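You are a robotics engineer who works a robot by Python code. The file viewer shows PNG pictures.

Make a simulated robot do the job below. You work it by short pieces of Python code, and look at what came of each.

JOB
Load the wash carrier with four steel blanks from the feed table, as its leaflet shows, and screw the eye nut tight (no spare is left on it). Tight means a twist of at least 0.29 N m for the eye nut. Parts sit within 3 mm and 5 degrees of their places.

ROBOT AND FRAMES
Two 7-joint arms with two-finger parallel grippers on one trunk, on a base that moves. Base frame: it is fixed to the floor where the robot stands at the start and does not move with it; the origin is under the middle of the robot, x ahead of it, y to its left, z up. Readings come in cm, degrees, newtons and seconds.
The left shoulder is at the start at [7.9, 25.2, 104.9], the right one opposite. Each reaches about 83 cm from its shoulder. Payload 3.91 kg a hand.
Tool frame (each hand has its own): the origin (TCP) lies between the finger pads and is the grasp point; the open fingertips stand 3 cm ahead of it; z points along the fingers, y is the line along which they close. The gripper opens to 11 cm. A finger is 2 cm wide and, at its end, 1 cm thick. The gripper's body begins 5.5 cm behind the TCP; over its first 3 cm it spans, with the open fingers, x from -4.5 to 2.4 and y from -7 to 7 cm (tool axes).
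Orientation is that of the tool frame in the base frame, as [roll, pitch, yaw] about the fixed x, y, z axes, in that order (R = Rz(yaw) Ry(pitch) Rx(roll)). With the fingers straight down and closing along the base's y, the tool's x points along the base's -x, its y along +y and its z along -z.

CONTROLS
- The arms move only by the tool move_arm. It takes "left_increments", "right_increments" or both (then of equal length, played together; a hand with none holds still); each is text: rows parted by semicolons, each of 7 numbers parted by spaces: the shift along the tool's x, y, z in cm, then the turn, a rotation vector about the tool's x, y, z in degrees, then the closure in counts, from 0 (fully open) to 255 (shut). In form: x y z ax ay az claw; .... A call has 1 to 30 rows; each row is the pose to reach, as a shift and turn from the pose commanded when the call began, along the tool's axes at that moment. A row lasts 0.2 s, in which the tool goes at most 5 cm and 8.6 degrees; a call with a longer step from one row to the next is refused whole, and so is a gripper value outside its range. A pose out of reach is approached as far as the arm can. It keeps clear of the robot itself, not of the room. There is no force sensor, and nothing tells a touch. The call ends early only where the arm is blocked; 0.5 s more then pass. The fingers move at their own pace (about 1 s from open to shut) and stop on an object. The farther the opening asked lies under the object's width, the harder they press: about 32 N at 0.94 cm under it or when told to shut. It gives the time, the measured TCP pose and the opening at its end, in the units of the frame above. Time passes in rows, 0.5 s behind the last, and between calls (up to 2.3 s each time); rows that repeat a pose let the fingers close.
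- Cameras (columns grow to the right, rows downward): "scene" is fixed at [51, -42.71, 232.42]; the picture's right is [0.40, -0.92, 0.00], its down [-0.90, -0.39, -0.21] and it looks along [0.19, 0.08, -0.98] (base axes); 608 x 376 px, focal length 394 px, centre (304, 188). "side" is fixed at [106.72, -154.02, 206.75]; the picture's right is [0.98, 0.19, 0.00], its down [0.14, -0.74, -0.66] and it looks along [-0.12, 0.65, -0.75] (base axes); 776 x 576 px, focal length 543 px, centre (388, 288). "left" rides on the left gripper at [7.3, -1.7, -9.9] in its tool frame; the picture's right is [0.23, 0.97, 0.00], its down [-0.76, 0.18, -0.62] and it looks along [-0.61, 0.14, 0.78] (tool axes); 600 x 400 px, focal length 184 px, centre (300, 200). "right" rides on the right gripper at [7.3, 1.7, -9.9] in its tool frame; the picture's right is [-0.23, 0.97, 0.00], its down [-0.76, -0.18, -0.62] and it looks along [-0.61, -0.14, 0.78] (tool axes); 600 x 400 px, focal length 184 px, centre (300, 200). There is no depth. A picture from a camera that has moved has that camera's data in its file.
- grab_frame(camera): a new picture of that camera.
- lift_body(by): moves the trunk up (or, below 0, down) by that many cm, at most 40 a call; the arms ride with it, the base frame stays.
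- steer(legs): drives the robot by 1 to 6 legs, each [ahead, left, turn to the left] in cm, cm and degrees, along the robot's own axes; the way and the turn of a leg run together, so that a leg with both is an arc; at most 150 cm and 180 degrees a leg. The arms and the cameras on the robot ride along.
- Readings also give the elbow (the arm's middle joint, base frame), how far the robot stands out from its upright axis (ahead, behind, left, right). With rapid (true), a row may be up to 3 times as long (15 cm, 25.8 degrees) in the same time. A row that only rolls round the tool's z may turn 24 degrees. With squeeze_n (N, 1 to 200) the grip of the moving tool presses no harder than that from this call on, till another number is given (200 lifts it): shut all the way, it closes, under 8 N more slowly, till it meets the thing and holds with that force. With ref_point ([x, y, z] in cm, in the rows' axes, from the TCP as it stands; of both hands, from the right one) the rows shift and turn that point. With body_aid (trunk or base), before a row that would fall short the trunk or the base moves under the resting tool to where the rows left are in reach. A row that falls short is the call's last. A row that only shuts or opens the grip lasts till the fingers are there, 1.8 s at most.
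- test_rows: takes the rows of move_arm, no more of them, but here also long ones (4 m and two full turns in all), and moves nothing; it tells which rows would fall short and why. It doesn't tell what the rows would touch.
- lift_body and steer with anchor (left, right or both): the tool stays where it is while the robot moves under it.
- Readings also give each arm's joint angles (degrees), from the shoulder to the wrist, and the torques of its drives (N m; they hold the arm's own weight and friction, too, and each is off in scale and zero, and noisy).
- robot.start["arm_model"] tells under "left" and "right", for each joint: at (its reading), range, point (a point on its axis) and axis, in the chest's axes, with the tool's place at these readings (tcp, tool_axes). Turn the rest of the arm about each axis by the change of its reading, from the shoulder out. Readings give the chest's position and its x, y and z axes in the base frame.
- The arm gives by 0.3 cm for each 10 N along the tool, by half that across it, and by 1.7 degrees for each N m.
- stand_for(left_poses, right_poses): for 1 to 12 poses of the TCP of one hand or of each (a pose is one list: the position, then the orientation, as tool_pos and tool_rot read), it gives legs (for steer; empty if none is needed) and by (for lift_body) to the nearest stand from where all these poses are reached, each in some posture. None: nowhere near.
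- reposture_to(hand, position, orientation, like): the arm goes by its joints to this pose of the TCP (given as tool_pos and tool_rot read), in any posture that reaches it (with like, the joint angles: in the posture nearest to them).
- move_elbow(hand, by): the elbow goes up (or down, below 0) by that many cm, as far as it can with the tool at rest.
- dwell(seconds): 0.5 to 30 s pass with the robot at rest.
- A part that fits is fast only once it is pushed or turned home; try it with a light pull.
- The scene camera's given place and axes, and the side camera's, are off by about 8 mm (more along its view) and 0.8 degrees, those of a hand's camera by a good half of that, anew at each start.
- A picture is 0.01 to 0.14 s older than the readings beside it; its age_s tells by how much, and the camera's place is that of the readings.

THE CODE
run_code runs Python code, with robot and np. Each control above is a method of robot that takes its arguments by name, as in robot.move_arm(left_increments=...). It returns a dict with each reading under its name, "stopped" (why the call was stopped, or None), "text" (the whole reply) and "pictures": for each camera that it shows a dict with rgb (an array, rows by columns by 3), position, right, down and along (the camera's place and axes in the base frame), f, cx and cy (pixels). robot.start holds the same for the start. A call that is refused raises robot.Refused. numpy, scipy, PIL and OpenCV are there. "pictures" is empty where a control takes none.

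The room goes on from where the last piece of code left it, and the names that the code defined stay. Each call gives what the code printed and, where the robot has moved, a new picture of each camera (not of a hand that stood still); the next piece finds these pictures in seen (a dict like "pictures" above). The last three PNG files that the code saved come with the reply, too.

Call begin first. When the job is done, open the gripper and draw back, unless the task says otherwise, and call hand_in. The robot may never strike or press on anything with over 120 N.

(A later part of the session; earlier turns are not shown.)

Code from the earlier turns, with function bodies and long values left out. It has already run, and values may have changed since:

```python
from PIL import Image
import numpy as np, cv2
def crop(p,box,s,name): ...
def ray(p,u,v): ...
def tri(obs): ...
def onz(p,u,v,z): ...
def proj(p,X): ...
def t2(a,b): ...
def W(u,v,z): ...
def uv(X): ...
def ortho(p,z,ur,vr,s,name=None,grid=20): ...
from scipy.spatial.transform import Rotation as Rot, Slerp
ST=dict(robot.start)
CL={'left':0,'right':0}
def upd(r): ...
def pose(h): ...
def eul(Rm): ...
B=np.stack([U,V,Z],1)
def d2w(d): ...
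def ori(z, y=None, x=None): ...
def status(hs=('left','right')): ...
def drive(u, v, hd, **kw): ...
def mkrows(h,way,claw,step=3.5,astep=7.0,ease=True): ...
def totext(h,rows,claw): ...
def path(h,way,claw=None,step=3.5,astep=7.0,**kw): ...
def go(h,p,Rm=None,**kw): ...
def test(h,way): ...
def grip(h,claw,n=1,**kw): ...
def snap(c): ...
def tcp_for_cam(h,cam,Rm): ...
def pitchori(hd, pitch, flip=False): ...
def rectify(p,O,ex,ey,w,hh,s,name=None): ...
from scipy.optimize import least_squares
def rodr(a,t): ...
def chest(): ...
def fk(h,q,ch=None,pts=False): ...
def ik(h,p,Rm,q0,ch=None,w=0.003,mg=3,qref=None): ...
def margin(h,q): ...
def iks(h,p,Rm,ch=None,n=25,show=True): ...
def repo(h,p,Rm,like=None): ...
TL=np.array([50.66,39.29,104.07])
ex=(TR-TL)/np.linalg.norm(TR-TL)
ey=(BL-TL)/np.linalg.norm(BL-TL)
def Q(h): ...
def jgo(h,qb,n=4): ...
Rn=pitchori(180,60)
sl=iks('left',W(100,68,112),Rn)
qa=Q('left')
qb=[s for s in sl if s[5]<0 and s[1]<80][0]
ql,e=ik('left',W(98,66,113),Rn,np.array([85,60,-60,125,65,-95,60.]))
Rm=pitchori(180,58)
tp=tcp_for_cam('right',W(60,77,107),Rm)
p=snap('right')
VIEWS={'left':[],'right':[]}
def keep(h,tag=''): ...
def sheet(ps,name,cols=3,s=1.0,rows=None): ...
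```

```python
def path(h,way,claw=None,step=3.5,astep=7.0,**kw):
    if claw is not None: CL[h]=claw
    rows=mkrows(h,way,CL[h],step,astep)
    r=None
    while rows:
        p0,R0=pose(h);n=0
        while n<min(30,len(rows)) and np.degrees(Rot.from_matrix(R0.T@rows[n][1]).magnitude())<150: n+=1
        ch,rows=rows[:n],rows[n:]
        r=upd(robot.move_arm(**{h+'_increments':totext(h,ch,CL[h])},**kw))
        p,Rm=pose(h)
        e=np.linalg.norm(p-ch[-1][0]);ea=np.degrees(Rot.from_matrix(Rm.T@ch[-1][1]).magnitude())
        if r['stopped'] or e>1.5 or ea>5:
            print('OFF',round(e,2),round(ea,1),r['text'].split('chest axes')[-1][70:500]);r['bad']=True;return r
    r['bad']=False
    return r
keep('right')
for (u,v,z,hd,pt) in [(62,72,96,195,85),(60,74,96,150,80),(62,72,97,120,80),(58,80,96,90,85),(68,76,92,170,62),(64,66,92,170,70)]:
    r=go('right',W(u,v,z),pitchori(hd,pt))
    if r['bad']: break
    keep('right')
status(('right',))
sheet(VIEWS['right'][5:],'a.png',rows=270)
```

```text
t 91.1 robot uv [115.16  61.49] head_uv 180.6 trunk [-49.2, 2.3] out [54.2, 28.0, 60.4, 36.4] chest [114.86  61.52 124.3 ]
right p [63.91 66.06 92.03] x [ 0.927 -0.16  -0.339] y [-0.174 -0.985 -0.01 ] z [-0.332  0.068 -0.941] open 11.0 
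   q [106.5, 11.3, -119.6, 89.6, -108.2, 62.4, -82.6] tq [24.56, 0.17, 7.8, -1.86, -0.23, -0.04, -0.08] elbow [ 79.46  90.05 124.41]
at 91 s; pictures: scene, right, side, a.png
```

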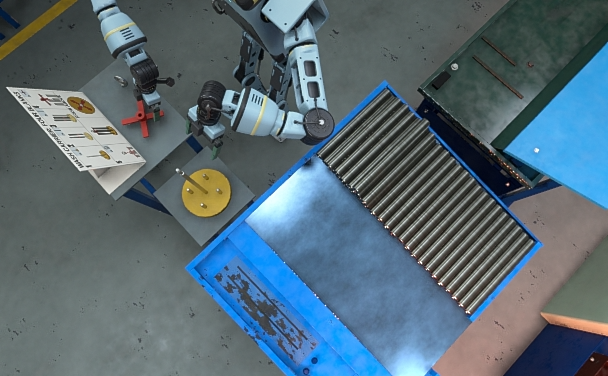

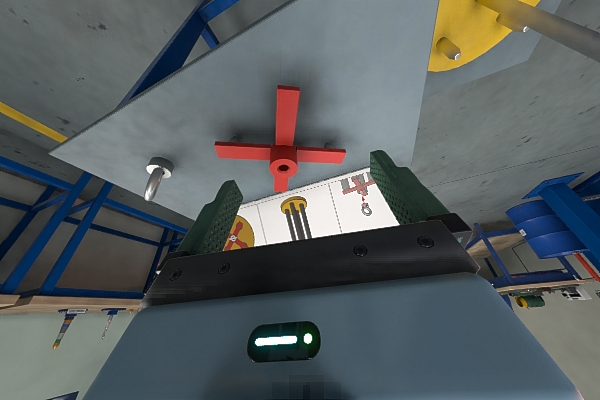

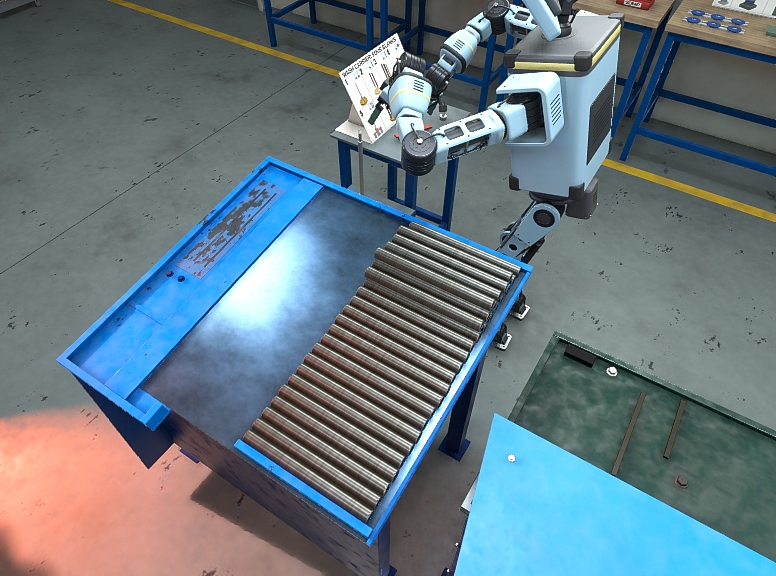

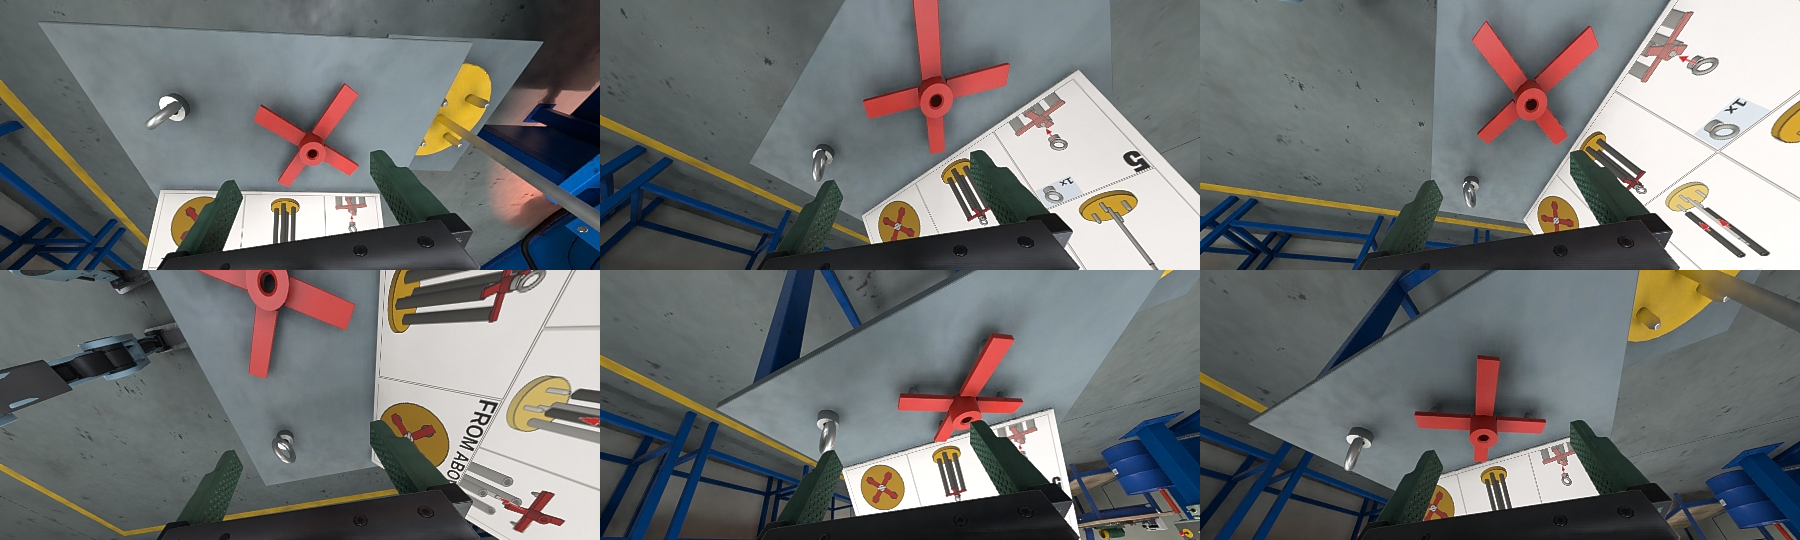

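```python
def camR(p): 
    M=np.stack([p['right'],p['down'],p['along']],1);return Rot.from_matrix(M).as_matrix()
for p in VIEWS['right']:
    print((p['tR'].T@(p['position']-p['tp'])).round(2),Rot.from_matrix(p['tR'].T@camR(p)).as_rotvec(degrees=True).round(2))
def gmask(h):
    m=np.full((400,600),255,np.uint8)
    if h=='right': poly=[(60,400),(140,295),(160,255),(215,180),(240,174),(248,200),(232,240),(380,218),(365,180),(366,145),(388,145),(445,205),(478,225),(485,275),(600,400)]
    else: poly=[(0,400),(0,380),(95,275),(82,248),(130,198),(160,195),(215,135),(238,140),(232,185),(212,217),(380,240),(362,195),(375,170),(392,175),(450,245),(485,258),(515,320),(580,400)]
    cv2.fillPoly(m,[np.array(poly)],0);return m
sift=cv2.SIFT_create(contrastThreshold=0.02,enable_precise_upscale=True) if True else None
def feats(h,p):
    if 'kp' not in p:
        g=cv2.cvtColor(p['rgb'].astype(np.uint8),cv2.COLOR_RGB2GRAY)
        kp,de=sift.detectAndCompute(g,gmask(h))
        p['kp']=np.array([k.pt for k in kp])+0.5;p['de']=de
    return p['kp'],p['de']
def bear(p,kp):
    b=np.c_[(kp[:,0]-p['cx'])/p['f'],(kp[:,1]-p['cy'])/p['f'],np.ones(len(kp))];return b
def epi(Ra,ta,Rb,tb,ba,bb,f):
    t=tb-ta;t=t/np.linalg.norm(t);K=np.array([[0,-t[2],t[1]],[t[2],0,-t[0]],[-t[1],t[0],0]])
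    E=Ra.T@K@Rb;la=bb@E.T;lb=ba@E
    return f*np.sum(ba*la,1)/np.sqrt(la[:,0]**2+la[:,1]**2+lb[:,0]**2+lb[:,1]**2)
def matches(h,vs):
    M=[];bf=cv2.BFMatcher()
    for i in range(len(vs)):
        for j in range(i+1,len(vs)):
            if np.linalg.norm(vs[i]['position']-vs[j]['position'])<4: continue
            (ka,da),(kb,db)=feats(h,vs[i]),feats(h,vs[j])
            mm=[m for m,n in bf.knnMatch(da,db,k=2) if m.distance<0.75*n.distance]
            if len(mm)<6: continue
            ba=bear(vs[i],ka[[m.queryIdx for m in mm]]);bb=bear(vs[j],kb[[m.trainIdx for m in mm]])
            e=epi(camR(vs[i]),vs[i]['position'],camR(vs[j]),vs[j]['position'],ba,bb,vs[i]['f'])
            ok=np.abs(e)<6
            if ok.sum()>=6: M.append((i,j,ba[ok],bb[ok]))
    return M
def calib(h,vs,sp=0.05,sr=0.05):
    M=matches(h,vs);n=len(vs);print('pairs',len(M),'matches',sum(len(m[2]) for m in M))
    R0=[camR(p) for p in vs];t0=[np.array(p['position']) for p in vs]
    def poses(x):
        dR=Rot.from_rotvec(x[3:6],degrees=True).as_matrix();o=[]
        for k in range(n):
            y=x[6+6*k:12+6*k];o.append((Rot.from_rotvec(y[3:],degrees=True).as_matrix()@R0[k]@dR,t0[k]+R0[k]@x[:3]+y[:3]))
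        return o
    def f(x,raw=False):
        o=poses(x);e=np.concatenate([epi(*o[i],*o[j],ba,bb,vs[i]['f']) for i,j,ba,bb in M])
        if raw: return e
        s=0.35;e=np.sign(e)*np.sqrt(2*np.log1p((e/s)**2/2)+1e-12)
        return np.r_[e,x[:3]/0.4,x[3:6]/0.45,(x[6:].reshape(n,6)/np.array([sp]*3+[sr]*3)).ravel()]
    x=np.zeros(6+6*n);print('before',np.median(np.abs(f(x,True))))
    s=least_squares(f,x,max_nfev=60);x=s.x
    cov=np.linalg.inv(s.jac.T@s.jac)
    print('after',np.median(np.abs(f(x,True))),'x',x[:6].round(3),'sd',np.sqrt(np.diag(cov)[:6]).round(3),'perview rms',x[6:].reshape(n,6).std(0).round(3))
    return x
xr=calib('right',VIEWS['right'])
xr2=calib('right',VIEWS['right'],0.005,0.005)
xr3=calib('right',VIEWS['right'],0.12,0.12)
```

```text
[ 7.4   1.53 -9.78] [-27.46 -34.5   98.83]
[ 7.37  1.71 -9.82] [-27.41 -34.49  98.74]
[ 7.39  1.69 -9.83] [-27.64 -34.48  98.89]
[ 7.3   1.58 -9.71] [-27.48 -34.39  98.68]
[ 7.31  1.72 -9.85] [-27.5  -34.43  98.72]
[ 7.27  1.67 -9.82] [-27.09 -34.6   98.75]
[ 7.29  1.81 -9.72] [-27.28 -34.46  98.74]
[ 7.39  1.81 -9.79] [-27.59 -34.62  98.74]
[ 7.34  1.44 -9.9 ] [-27.44 -34.68  98.79]
[ 7.24  1.7  -9.81] [-27.28 -34.59  98.74]
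[ 7.37  1.82 -9.7 ] [-27.53 -34.56  98.88]
pairs 41 matches 820
before 0.6280586875789226
after 0.1817994850503052 x [-0.029 -0.114 -0.705 -0.153  0.035 -0.276] sd [0.05  0.101 0.082 0.069 0.079 0.066] perview rms [0.031 0.028 0.029 0.029 0.045 0.043]
pairs 41 matches 820
before 0.6280586875789226
after 0.27516308499233555 x [-0.048  0.043 -0.825 -0.157  0.094 -0.225] sd [0.022 0.044 0.021 0.04  0.033 0.023] perview rms [0.002 0.003 0.002 0.002 0.003 0.003]
pairs 41 matches 820
before 0.6280586875789226
after 0.1720213654131506 x [ 0.025 -0.198 -0.578 -0.187 -0.07  -0.325] sd [0.089 0.185 0.161 0.109 0.144 0.125] perview rms [0.049 0.037 0.064 0.055 0.082 0.082]
at 91 s; pictures: none, as the robot has not moved
```

```python
CAL={'right':xr[:6].copy(),'left':np.zeros(6)}
go('right',W(72,88,112),pitchori(180,60))
drive(115,72,180)
for (u,v,z,hd,pt) in [(70,45,110,180,80),(60,48,108,150,88),(62,36,108,215,85),(68,30,104,170,75),(72,34,92,180,78)]:
    r=go('left',W(u,v,z),pitchori(hd,pt))
    if r['bad']: break
    keep('left');print(uv(ST['left_elbow']),Q('left'))
status()
sheet(VIEWS['left'],'a.png',rows=270)
```

```text
[ 91.06  21.64 118.5 ] [  84.4   52.8  -57.9  115.1   78.  -104.6   56.2]
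[ 84.08  29.73 118.67] [  90.2   34.4  -64.3   80.9   76.1 -104.7   11.9]
[ 89.55  22.45 118.53] [  86.    50.   -58.9   88.4   73.5 -105.3   67.8]
[100.83  16.05 118.66] [ 73.1  71.1 -56.4 105.6  76.8 -83.3  21. ]
[101.05  16.39 115.47] [ 62.4  69.  -64.5 111.6  64.4 -74.5  42.1]
t 103.2 robot uv [115.08  72.01] head_uv 180.0 trunk [-49.1, 2.3] out [46.2, 28.0, 62.7, 60.5] chest [114.65  71.68 124.15]
left p [71.9  33.98 92.29] x [ 0.978  0.002 -0.208] y [ 0.002 -1.     0.003] z [-0.208 -0.004 -0.978] open 10.98 
   q [62.4, 69.0, -64.5, 111.6, 64.4, -74.5, 42.1] tq [12.4, 6.5, 8.38, 1.52, 0.11, 0.24, 0.03] elbow [101.05  16.39 115.47]
right p [ 72.35  98.89 111.87] x [ 0.862 -0.011 -0.508] y [-0.01  -1.     0.005] z [-0.508  0.001 -0.862] open 11.0 
   q [140.3, 61.6, -123.4, 133.1, -107.0, 68.2, -105.5] tq [15.04, -4.47, 7.41, -3.72, -0.37, -0.32, -0.08] elbow [ 97.45 125.2  133.28]
at 103 s; pictures: scene, right, left, side, a.png
```

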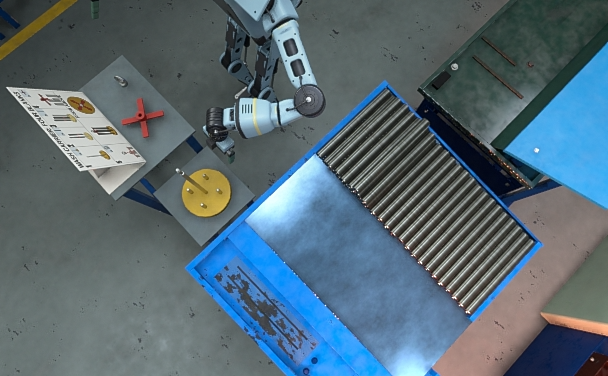

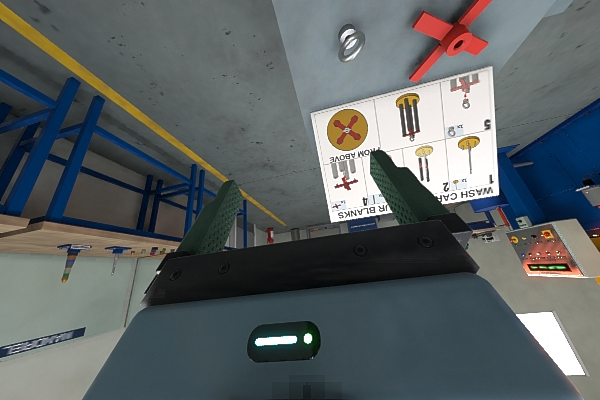

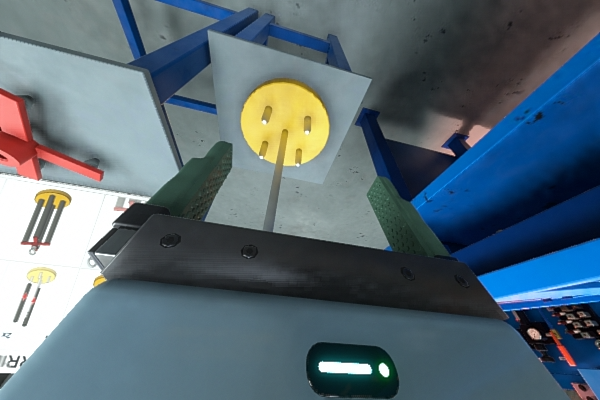

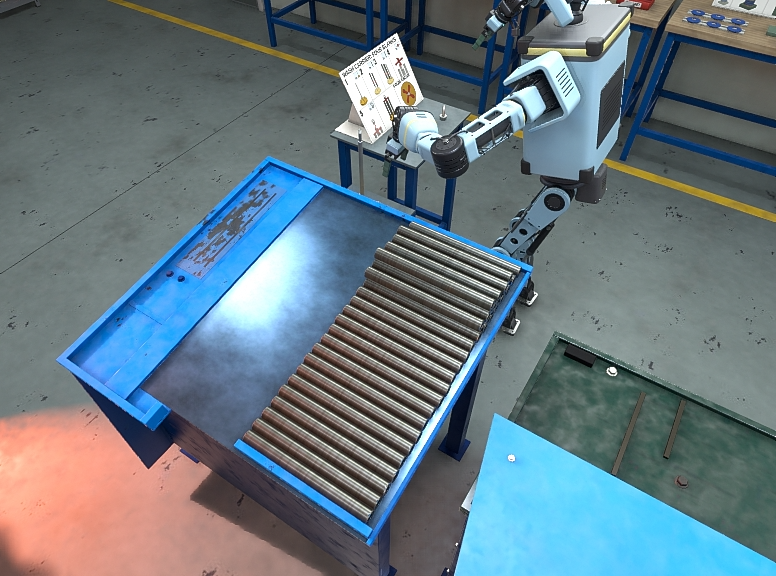

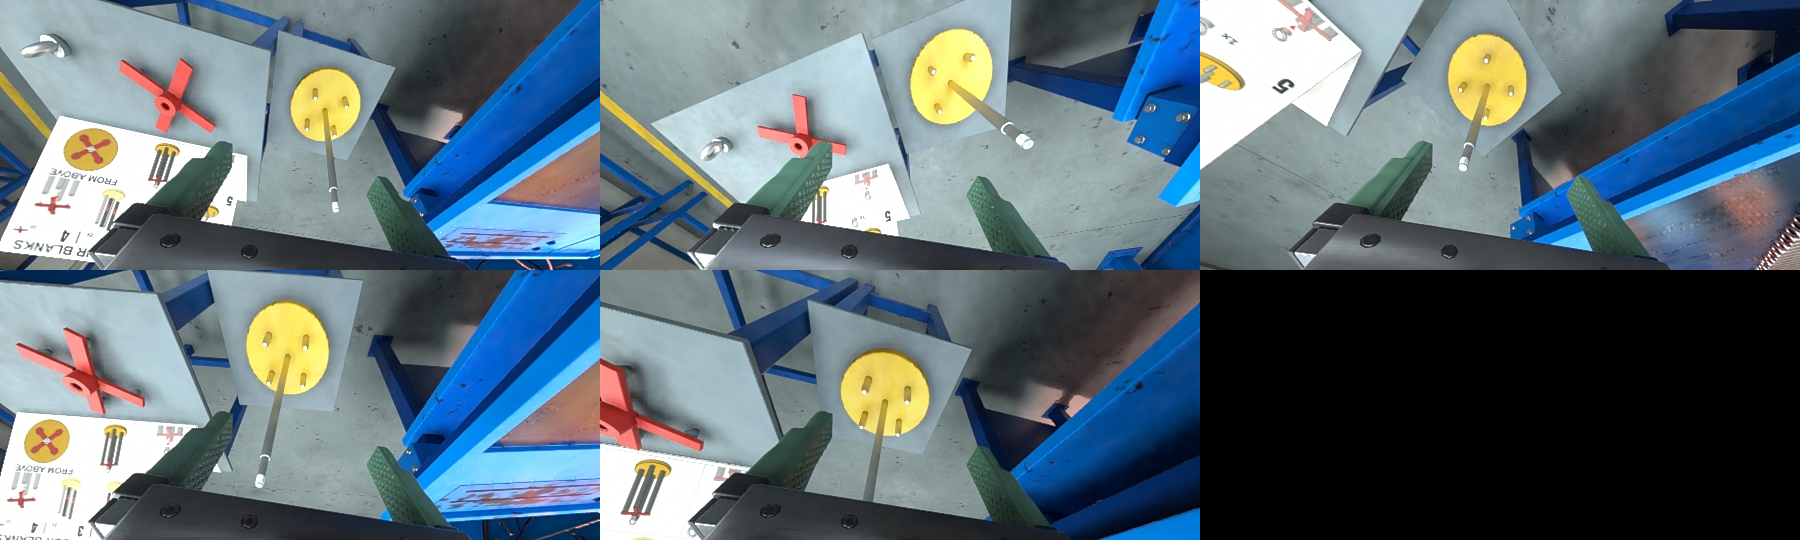

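```python
for (u,v,z,hd,pt) in [(72,35,80,180,72),(70,34,70,180,68),(72,28,70,155,70),(74,38,70,205,70),(74,36,95,180,70),(68,58,104,170,70),(62,66,100,150,80),(62,62,102,115,80),(62,68,102,200,75)]:
    r=go('left',W(u,v,z),pitchori(hd,pt))
    if r['bad']: break
    keep('left');print(uv(ST['left_elbow']),Q('left'))
status()
sheet(VIEWS['left'][5:],'a.png',rows=270)
xl=calib('left',VIEWS['left'])
```

```text
[100.7   18.39 110.61] [ 51.6  62.4 -70.6 102.3  47.5 -56.4  47.6]
[ 99.51  22.11 105.21] [ 45.   51.6 -71.4  82.1  38.6 -41.2  46.3]
[100.    19.78 108.5 ] [ 51.7  58.6 -81.5  74.6  74.6 -29.4  -6.5]
[100.72  23.74 102.72] [ 40.1  48.6 -68.   91.4  26.4 -58.8  80.3]
[103.54  15.26 116.08] [ 56.7  73.1 -59.  123.5  56.9 -72.6  50.6]
[ 86.13  29.75 112.76] [ 77.6  34.7 -63.1 114.5  57.5 -98.8  57.9]
[ 81.89  39.17 113.13] [ 81.5  17.8 -67.7  85.7  63.3 -94.   30.5]
[ 82.35  35.27 114.98] [ 84.1  24.3 -67.5  85.7  73.2 -92.3  -8.7]
[ 81.41  43.56 113.3 ] [  82.2    9.7  -66.8   83.5   51.2 -104.7   82.3]
t 118.5 robot uv [115.08  72.02] head_uv 180.0 trunk [-49.1, 2.3] out [56.7, 28.0, 35.4, 60.5] chest [114.65  71.75 124.28]
left p [ 62.09  68.12 102.18] x [ 0.908  0.331 -0.257] y [ 0.344 -0.939  0.007] z [-0.239 -0.095 -0.966] open 10.98 
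   q [82.2, 9.7, -66.8, 83.5, 51.2, -104.7, 82.3] tq [21.09, -1.58, 7.35, 2.49, -0.12, -0.1, 0.01] elbow [ 81.41  43.56 113.3 ]
right p [ 72.35  98.89 111.85] x [ 0.861 -0.012 -0.509] y [-0.011 -1.     0.005] z [-0.509  0.002 -0.861] open 11.0 
   q [140.2, 61.6, -123.4, 133.1, -107.0, 68.2, -105.5] tq [15.14, -4.61, 7.12, -3.53, -0.36, -0.22, -0.07] elbow [ 97.21 125.08 133.29]
pairs 48 matches 1015
before 0.8098450722900237
after 0.2101295264753972 x [-0.508  0.413  0.289  0.107  0.234 -0.306] sd [0.065 0.157 0.123 0.061 0.077 0.06 ] perview rms [0.05  0.027 0.026 0.036 0.031 0.039]
at 118 s; pictures: scene, left, side, a.png
```

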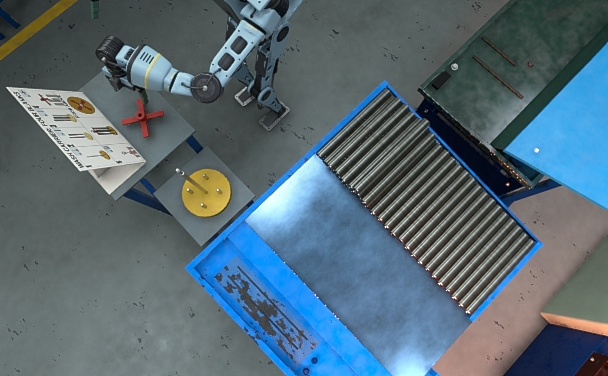

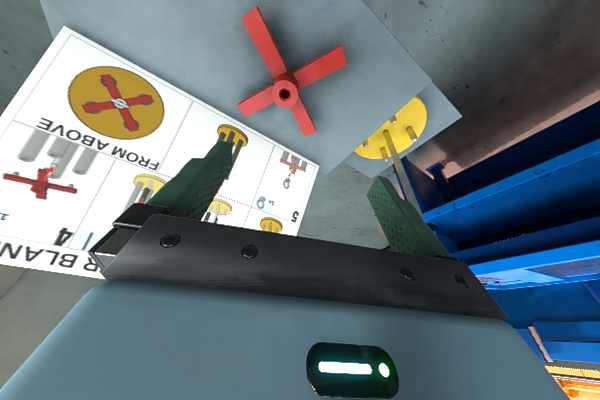

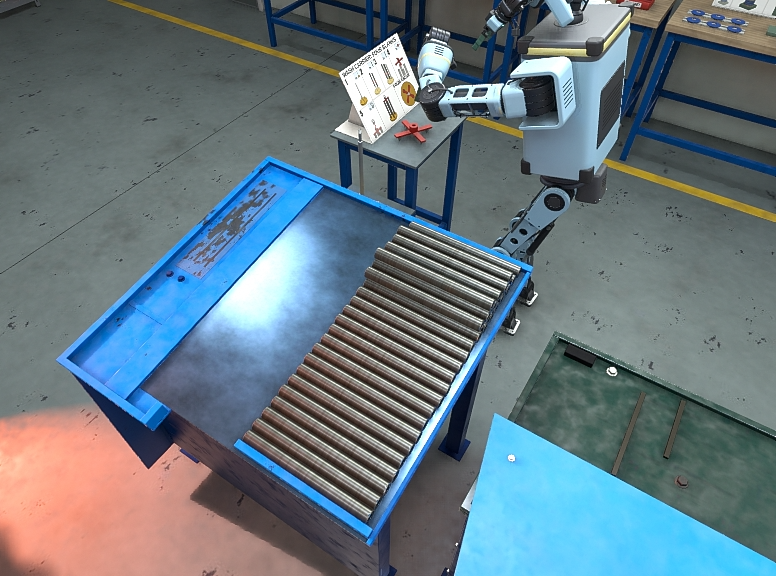

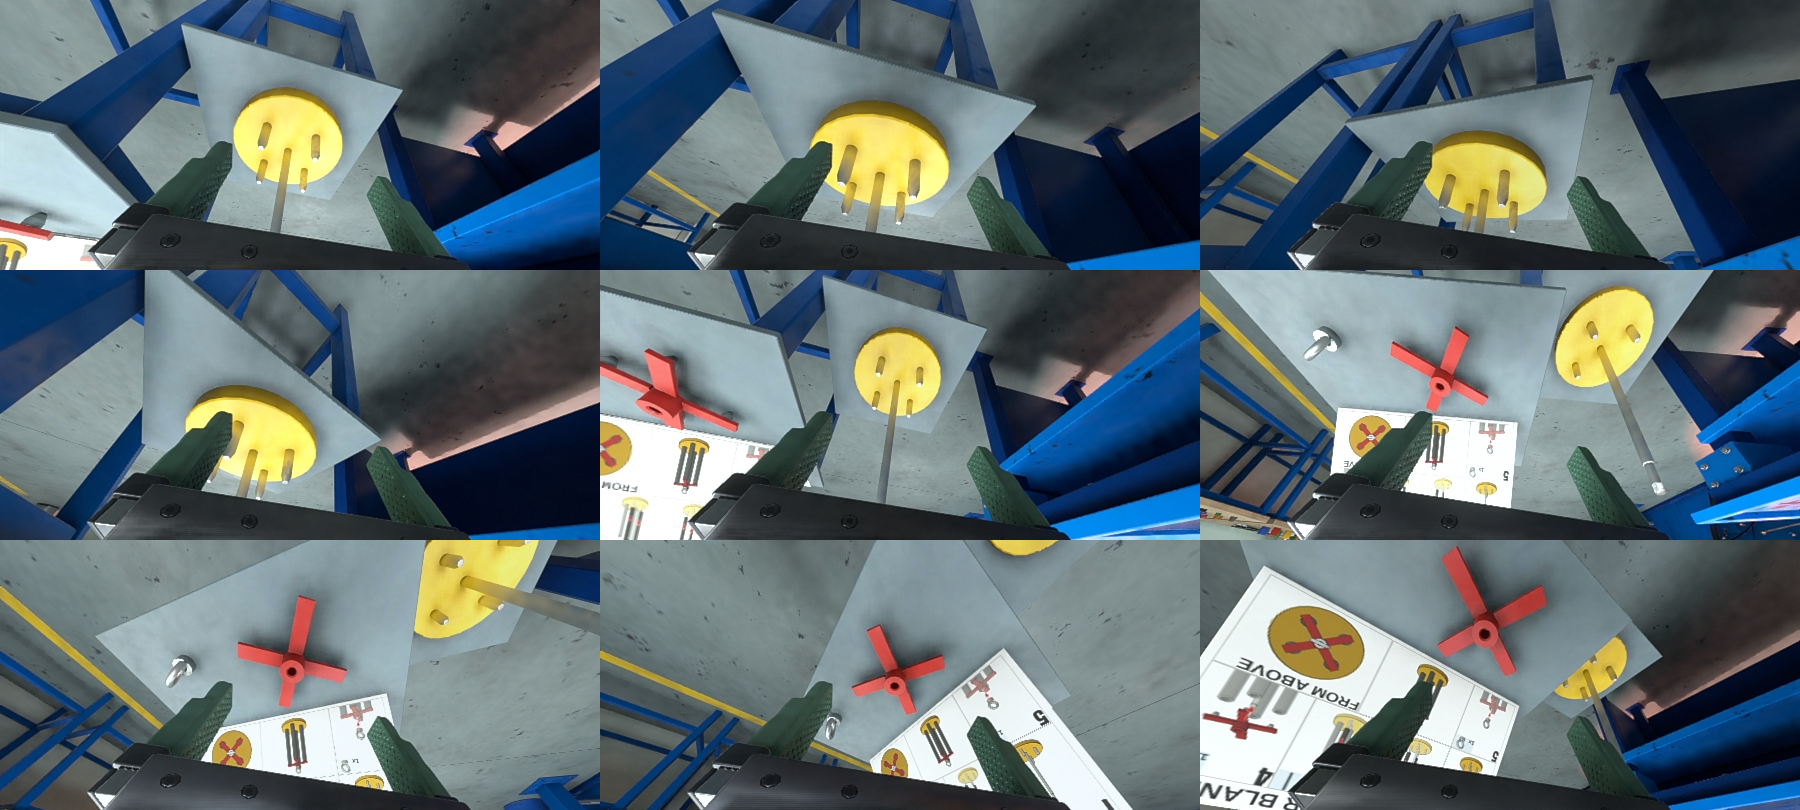

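```python
for h in VIEWS:
    for p in VIEWS[h]: p['h']=h
MNT={}
for h in VIEWS:
    MNT[h]=(np.mean([p['tR'].T@(p['position']-p['tp']) for p in VIEWS[h]],0),Rot.from_matrix([p['tR'].T@camR(p) for p in VIEWS[h]]).mean().as_matrix())
    print(h,MNT[h][0].round(3),MNT[h][1].T.round(4),np.std([p['tR'].T@(p['position']-p['tp']) for p in VIEWS[h]],0))
def nomcam(p):
    h=p['h'];R2=p['tR']@MNT[h][1];t2=p['tp']+p['tR']@MNT[h][0]
    return Rot.from_matrix([camR(p),R2]).mean().as_matrix(),(t2+p['position'])/2
def calib2(vs,sp=0.05,sr=0.06,avg=True):
    for p in vs: feats(p['h'],p)
    M=matches(None,vs);n=len(vs);print('pairs',len(M),'matches',sum(len(m[2]) for m in M))
    N=[nomcam(p) if avg else (camR(p),p['position']) for p in vs]
    def poses(x):
        o=[];rr=Rot.from_rotvec(x[12:].reshape(n,6)[:,3:],degrees=True).as_matrix()
        dR={'left':Rot.from_rotvec(x[3:6],degrees=True).as_matrix(),'right':Rot.from_rotvec(x[9:12],degrees=True).as_matrix()}
        for k in range(n):
            h=vs[k]['h'];c=x[:3] if h=='left' else x[6:9]
            o.append((rr[k]@N[k][0]@dR[h],N[k][1]+N[k][0]@c+x[12+6*k:15+6*k]))
        return o
    def f(x,raw=False):
        o=poses(x);e=np.concatenate([epi(*o[i],*o[j],ba,bb,vs[i]['f']) for i,j,ba,bb in M])
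        if raw: return e
        s=0.35;e=np.sign(e)*np.sqrt(2*np.log1p((e/s)**2/2)+1e-12)
        return np.r_[e,x[:12]/0.45,(x[12:].reshape(n,6)/np.array([sp]*3+[sr]*3)).ravel()]
    x=np.zeros(12+6*n);x[:6]=xl[:6];x[6:12]=xr[:6];print('before',np.median(np.abs(f(x,True))))
    s=least_squares(f,x,max_nfev=25);x=s.x
    cov=np.linalg.inv(s.jac.T@s.jac)
    print('after',np.median(np.abs(f(x,True))),'\nx',x[:12].round(3),'\nsd',np.sqrt(np.diag(cov)[:12]).round(3),'perview rms',x[12:].reshape(n,6).std(0).round(3))
    return x,poses(x)
allv=VIEWS['left']+VIEWS['right']
xx,po=calib2(allv)
CAL={'left':xx[:6],'right':xx[6:12]}
def setcam(p,Rc,t):
    q=dict(p);q['position']=t;q['right'],q['down'],q['along']=Rc.T;return q
def cc(p):
    Rc,t=nomcam(p);c=CAL[p['h']]
    return setcam(p,Rc@Rot.from_rotvec(c[3:],degrees=True).as_matrix(),t+Rc@c[:3])
BA=[setcam(p,*o) for p,o in zip(allv,po)]
def zoom(p,X,half=40,s=6,marks=(),label=None):
    c=proj(p,X) if len(X)==3 else X;x0,y0=int(c[0]-half),int(c[1]-half)
    im=Image.fromarray(p['rgb'].astype(np.uint8)).crop((x0,y0,x0+2*half,y0+2*half)).resize((2*half*s,2*half*s),Image.BICUBIC)
    im=np.array(im)
    for m in marks:
        m=np.atleast_2d(m);q=(proj(p,m)-[x0,y0])*s
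        if len(q)==1: cv2.drawMarker(im,tuple(int(a) for a in q[0]),(255,0,255),cv2.MARKER_CROSS,9,1)
        else: cv2.polylines(im,[(q*16).astype(np.int32)],False,(255,0,255),1,cv2.LINE_AA,4)
    cv2.putText(im,'%s x0=%d y0=%d s=%d'%(label or '',x0,y0,s),(3,14),0,.5,(0,255,0),1)
    return im
sheet([zoom(BA[i],W(55.9,35,60),50,6,label=str(i)) for i in (2,3,5,6,7,8)],'a.png')
```

```text
left [ 7.358 -1.64  -9.878] [[ 2.268e-01  9.739e-01  6.000e-04]
 [-7.617e-01  1.778e-01 -6.230e-01]
 [-6.069e-01  1.408e-01  7.822e-01]] [0.08500162 0.06131855 0.07987298]
right [ 7.334  1.68  -9.793] [[-2.275e-01  9.738e-01 -4.000e-04]
 [-7.614e-01 -1.782e-01 -6.233e-01]
 [-6.070e-01 -1.414e-01  7.820e-01]] [0.05294266 0.11725513 0.0586925 ]
pairs 170 matches 3222
before 0.4637456533304125
after 0.20281230422884744 
x [-0.577  0.102  0.393 -0.112  0.277 -0.295 -0.043 -0.107 -0.771 -0.093
  0.1   -0.326] 
sd [0.042 0.079 0.07  0.043 0.05  0.042 0.034 0.08  0.063 0.042 0.052 0.042] perview rms [0.043 0.029 0.032 0.05  0.049 0.044]
at 118 s; pictures: a.png
```

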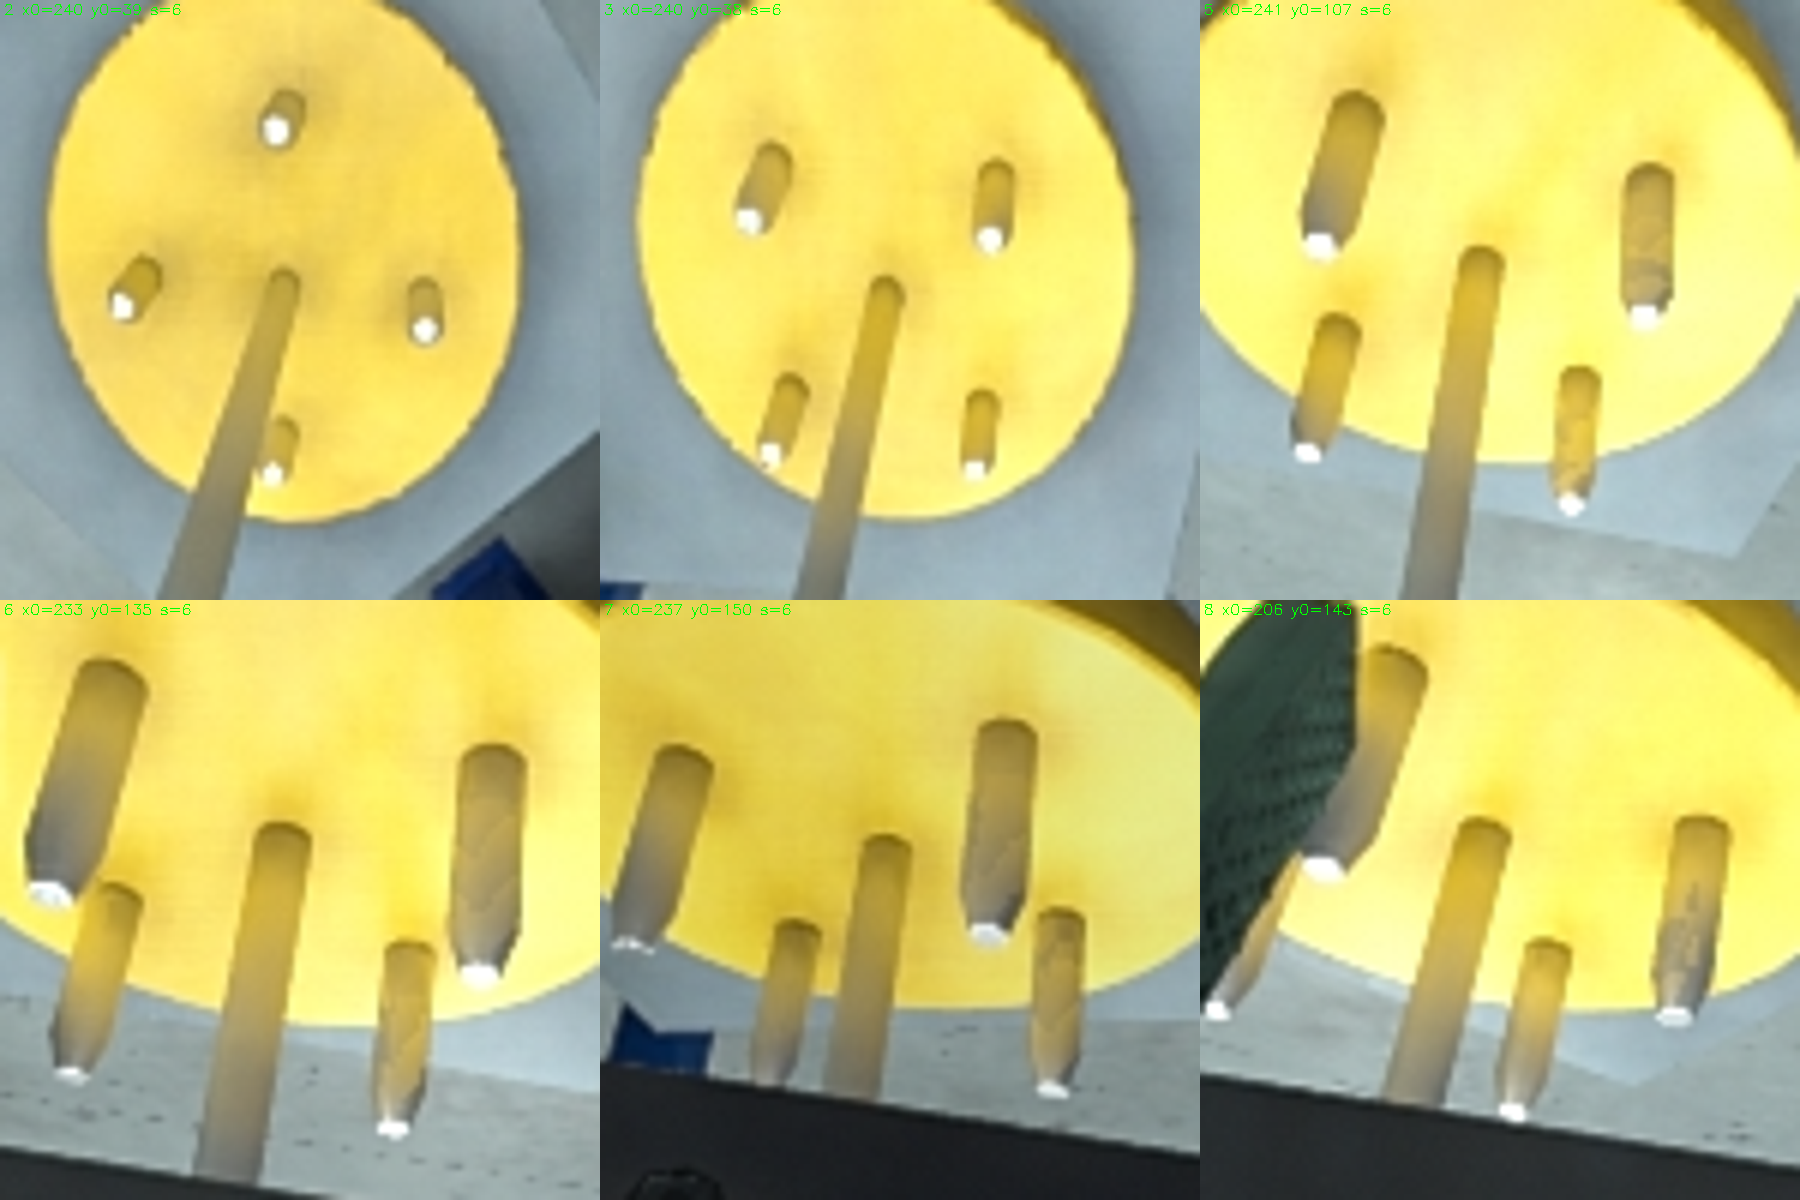

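```python
def zpx(p,X,half,s,pt):
    c=proj(p,X);x0,y0=int(c[0]-half),int(c[1]-half);return (p,x0+pt[0]/s,y0+pt[1]/s)
X0=W(55.9,35,60)
obs={2:dict(A=(276,129),B=(425,329),C=(122,305),D=(272,473)),3:dict(A=(148,220),B=(390,238),C=(171,453),D=(375,469)),5:dict(A=(119,245),B=(444,315),C=(108,452),D=(371,503)),6:dict(A=(48,292),B=(481,373),C=(70,474),D=(393,528)),7:dict(A=(33,343),B=(389,333),D=(452,488)),8:dict(A=(125,267),B=(474,415),C=(17,409),D=(313,511))}
PIN={}
for k in 'ABCD':
    x,e=tri([zpx(BA[i],X0,50,6,o[k]) for i,o in obs.items() if k in o]);PIN[k]=x;print(k,uv(x),e)
CC=np.mean(list(PIN.values()),0);print('centre',uv(CC),[np.linalg.norm(x-CC).round(2) for x in PIN.values()])
def circ(c,r,n=(0,0,1)):
    n=np.array(n,float);n/=np.linalg.norm(n);a=np.cross(n,[0.3,0.9,0.1]);a/=np.linalg.norm(a);b=np.cross(n,a);t=np.linspace(0,2*np.pi,49)[:,None]
    return np.array(c)+r*(np.cos(t)*a+np.sin(t)*b)
def atz(X,z): return np.array([X[0],X[1],z])
sheet([zoom(BA[i],atz(CC,97),30,10,label=str(i),marks=[atz(CC,z) for z in (93,94,95,96,97,98,99,100)]) for i in (0,1,2,3,10)],'a.png')
mk=[circ(atz(x,57.5),0.8) for x in PIN.values()]+[circ(atz(CC,57.5),10.5),circ(atz(CC,57.5),0.8)]+[circ(atz(x,61.3),0.8) for x in PIN.values()]
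sheet([zoom(BA[i],X0,75,6,label=str(i),marks=mk) for i in (5,6)],'b.png',cols=2)
```

```text
A [59.92 40.52 63.59] [0.02, 0.07, 0.04, 0.05, 0.17, 0.07]
B [59.96 31.29 63.62] [0.04, 0.02, 0.02, 0.15, 0.11, 0.1]
C [50.79 40.44 63.73] [0.07, 0.05, 0.02, 0.05, 0.05]
D [50.77 31.26 63.66] [0.07, 0.05, 0.08, 0.15, 0.16, 0.07]
centre [55.36 35.88 63.65] [np.float64(6.51), np.float64(6.5), np.float64(6.46), np.float64(6.51)]
at 118 s; pictures: a.png, b.png
```

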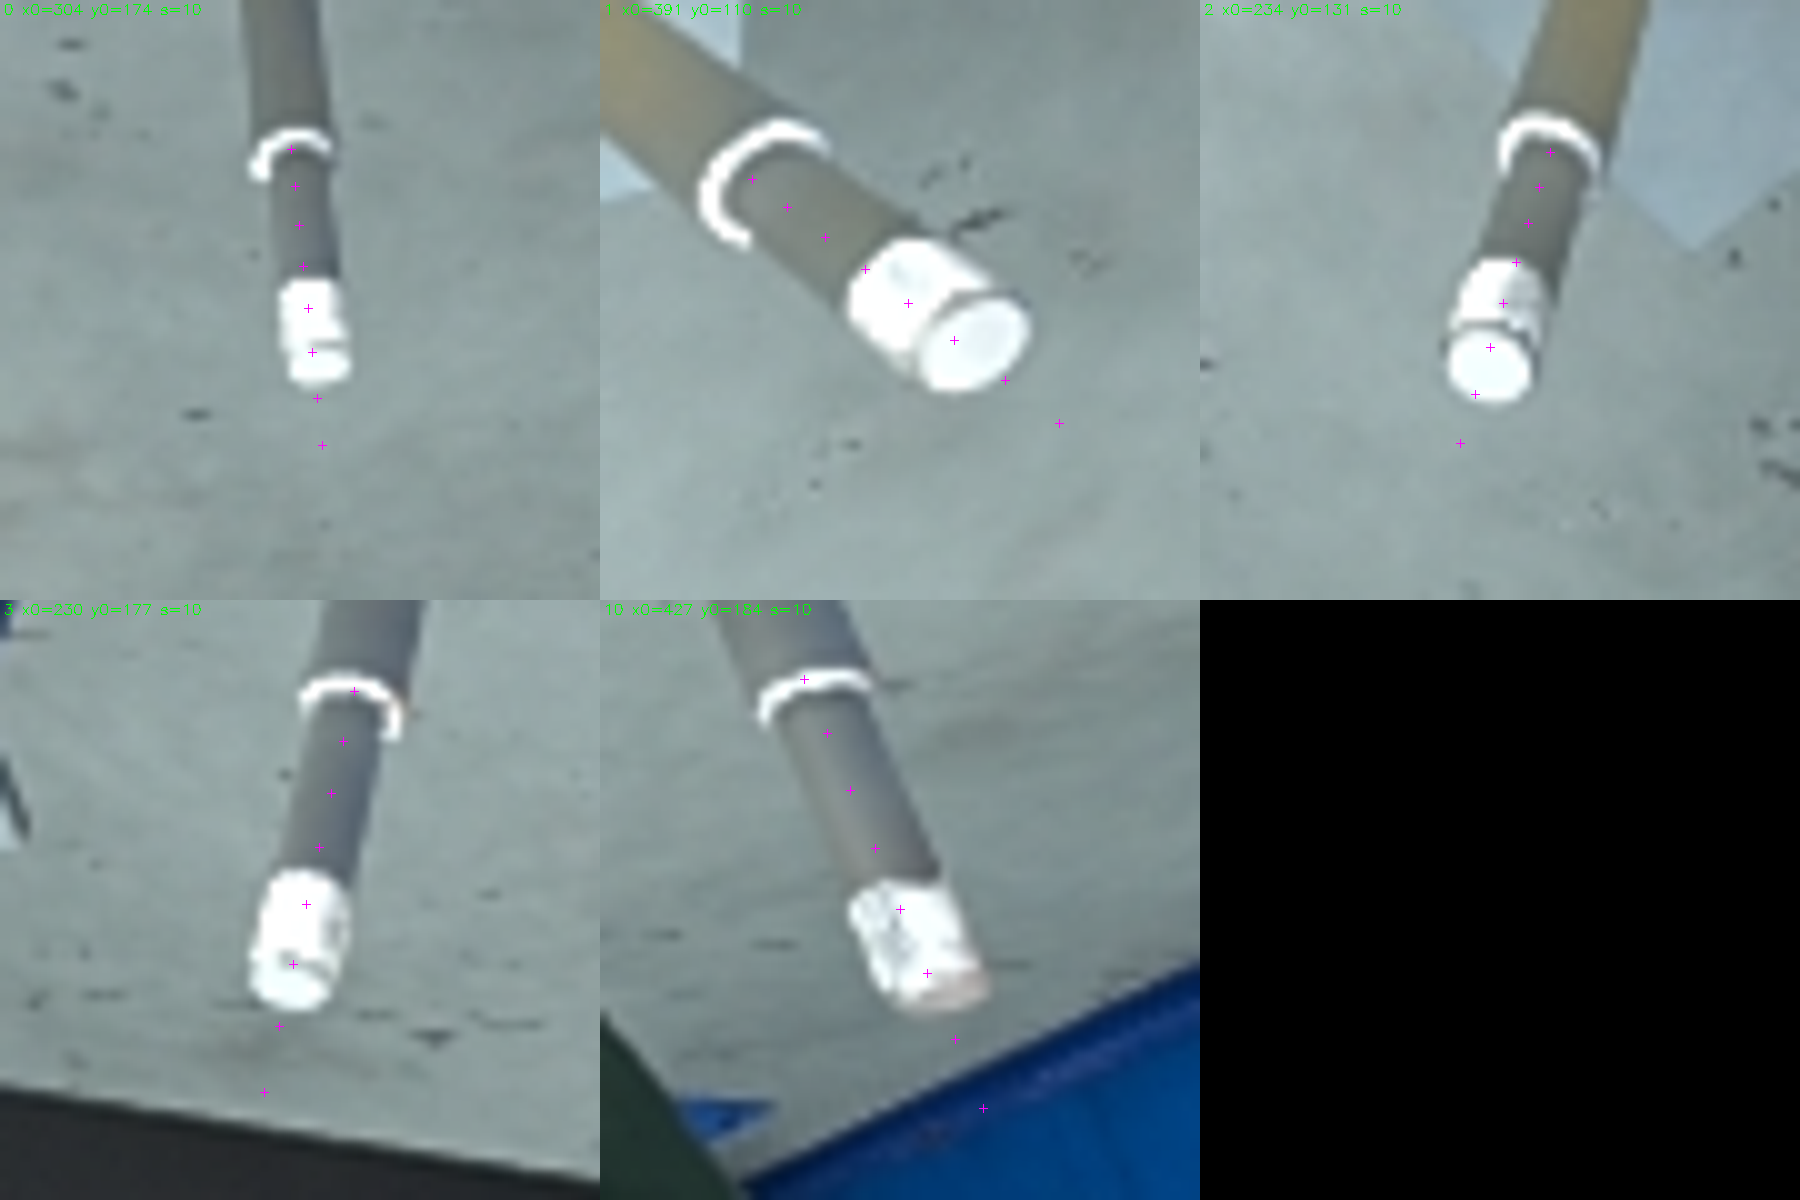

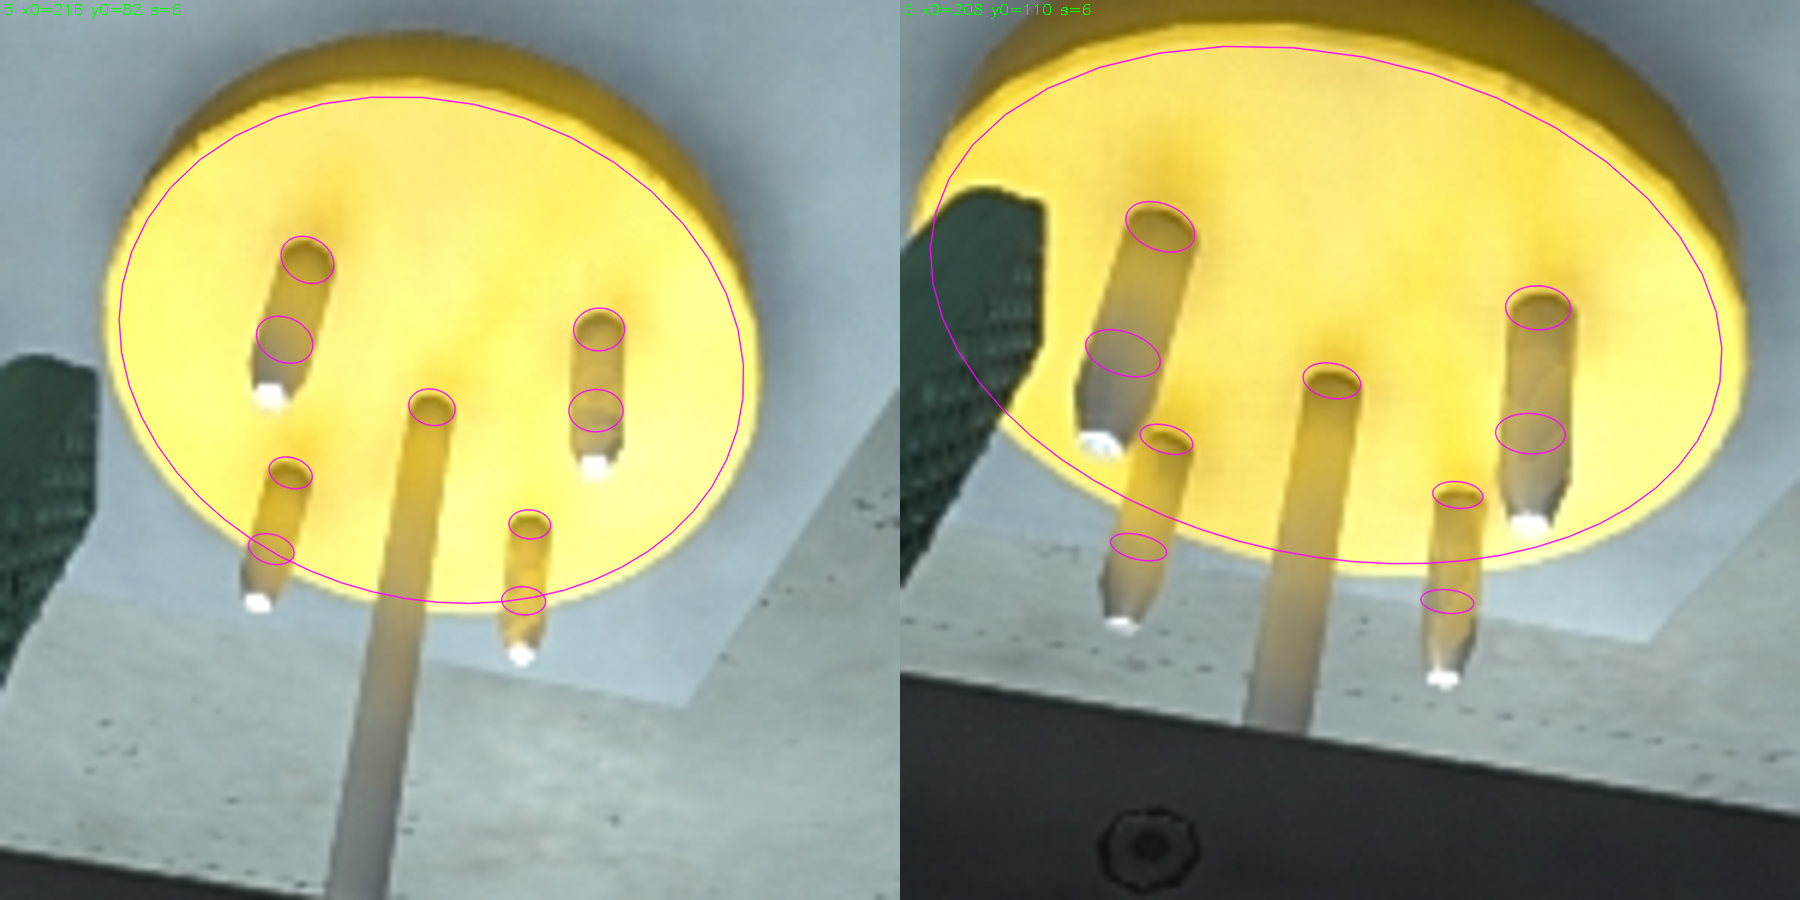

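```python
X1=atz(CC,97)
x,e=tri([zpx(BA[i],X1,30,10,pt) for i,pt in [(0,(320,366)),(1,(374,345)),(2,(289,367)),(3,(290,390)),(10,(342,392))]]);print(uv(x),e);TIP=x
go('left',W(72,50,116),pitchori(180,70))
go('right',W(70,95,116),pitchori(180,70))
drive(113,62,270)
status()
```

```text
[55.41 35.84 98.36] [0.04, 0.05, 0.05, 0.07, 0.05]
t 126.7 robot uv [112.94  61.79] head_uv -88.4 trunk [-49.2, 2.3] out [47.3, 28.0, 56.2, 56.2] chest [112.94  61.53 124.25]
left p [135.87  19.41 115.76] x [-0.021  0.937 -0.349] y [1.    0.023 0.002] z [ 0.01  -0.348 -0.937] open 10.98 
   q [98.8, 49.9, -66.7, 123.6, 79.4, -102.0, 69.3] tq [16.67, -0.12, 7.84, -0.85, -0.17, 0.09, 0.06] elbow [162.52  37.63 123.8 ]
right p [ 91.04  16.02 116.25] x [-0.03   0.939 -0.342] y [ 1.     0.031 -0.002] z [ 0.009 -0.342 -0.94 ] open 11.0 
   q [140.6, 49.5, -117.2, 118.8, -86.1, 72.8, -114.3] tq [18.35, -2.92, 8.05, -4.9, -0.21, -0.29, -0.07] elbow [ 64.86  38.89 137.21]
at 127 s; pictures: scene, right, left, side
```

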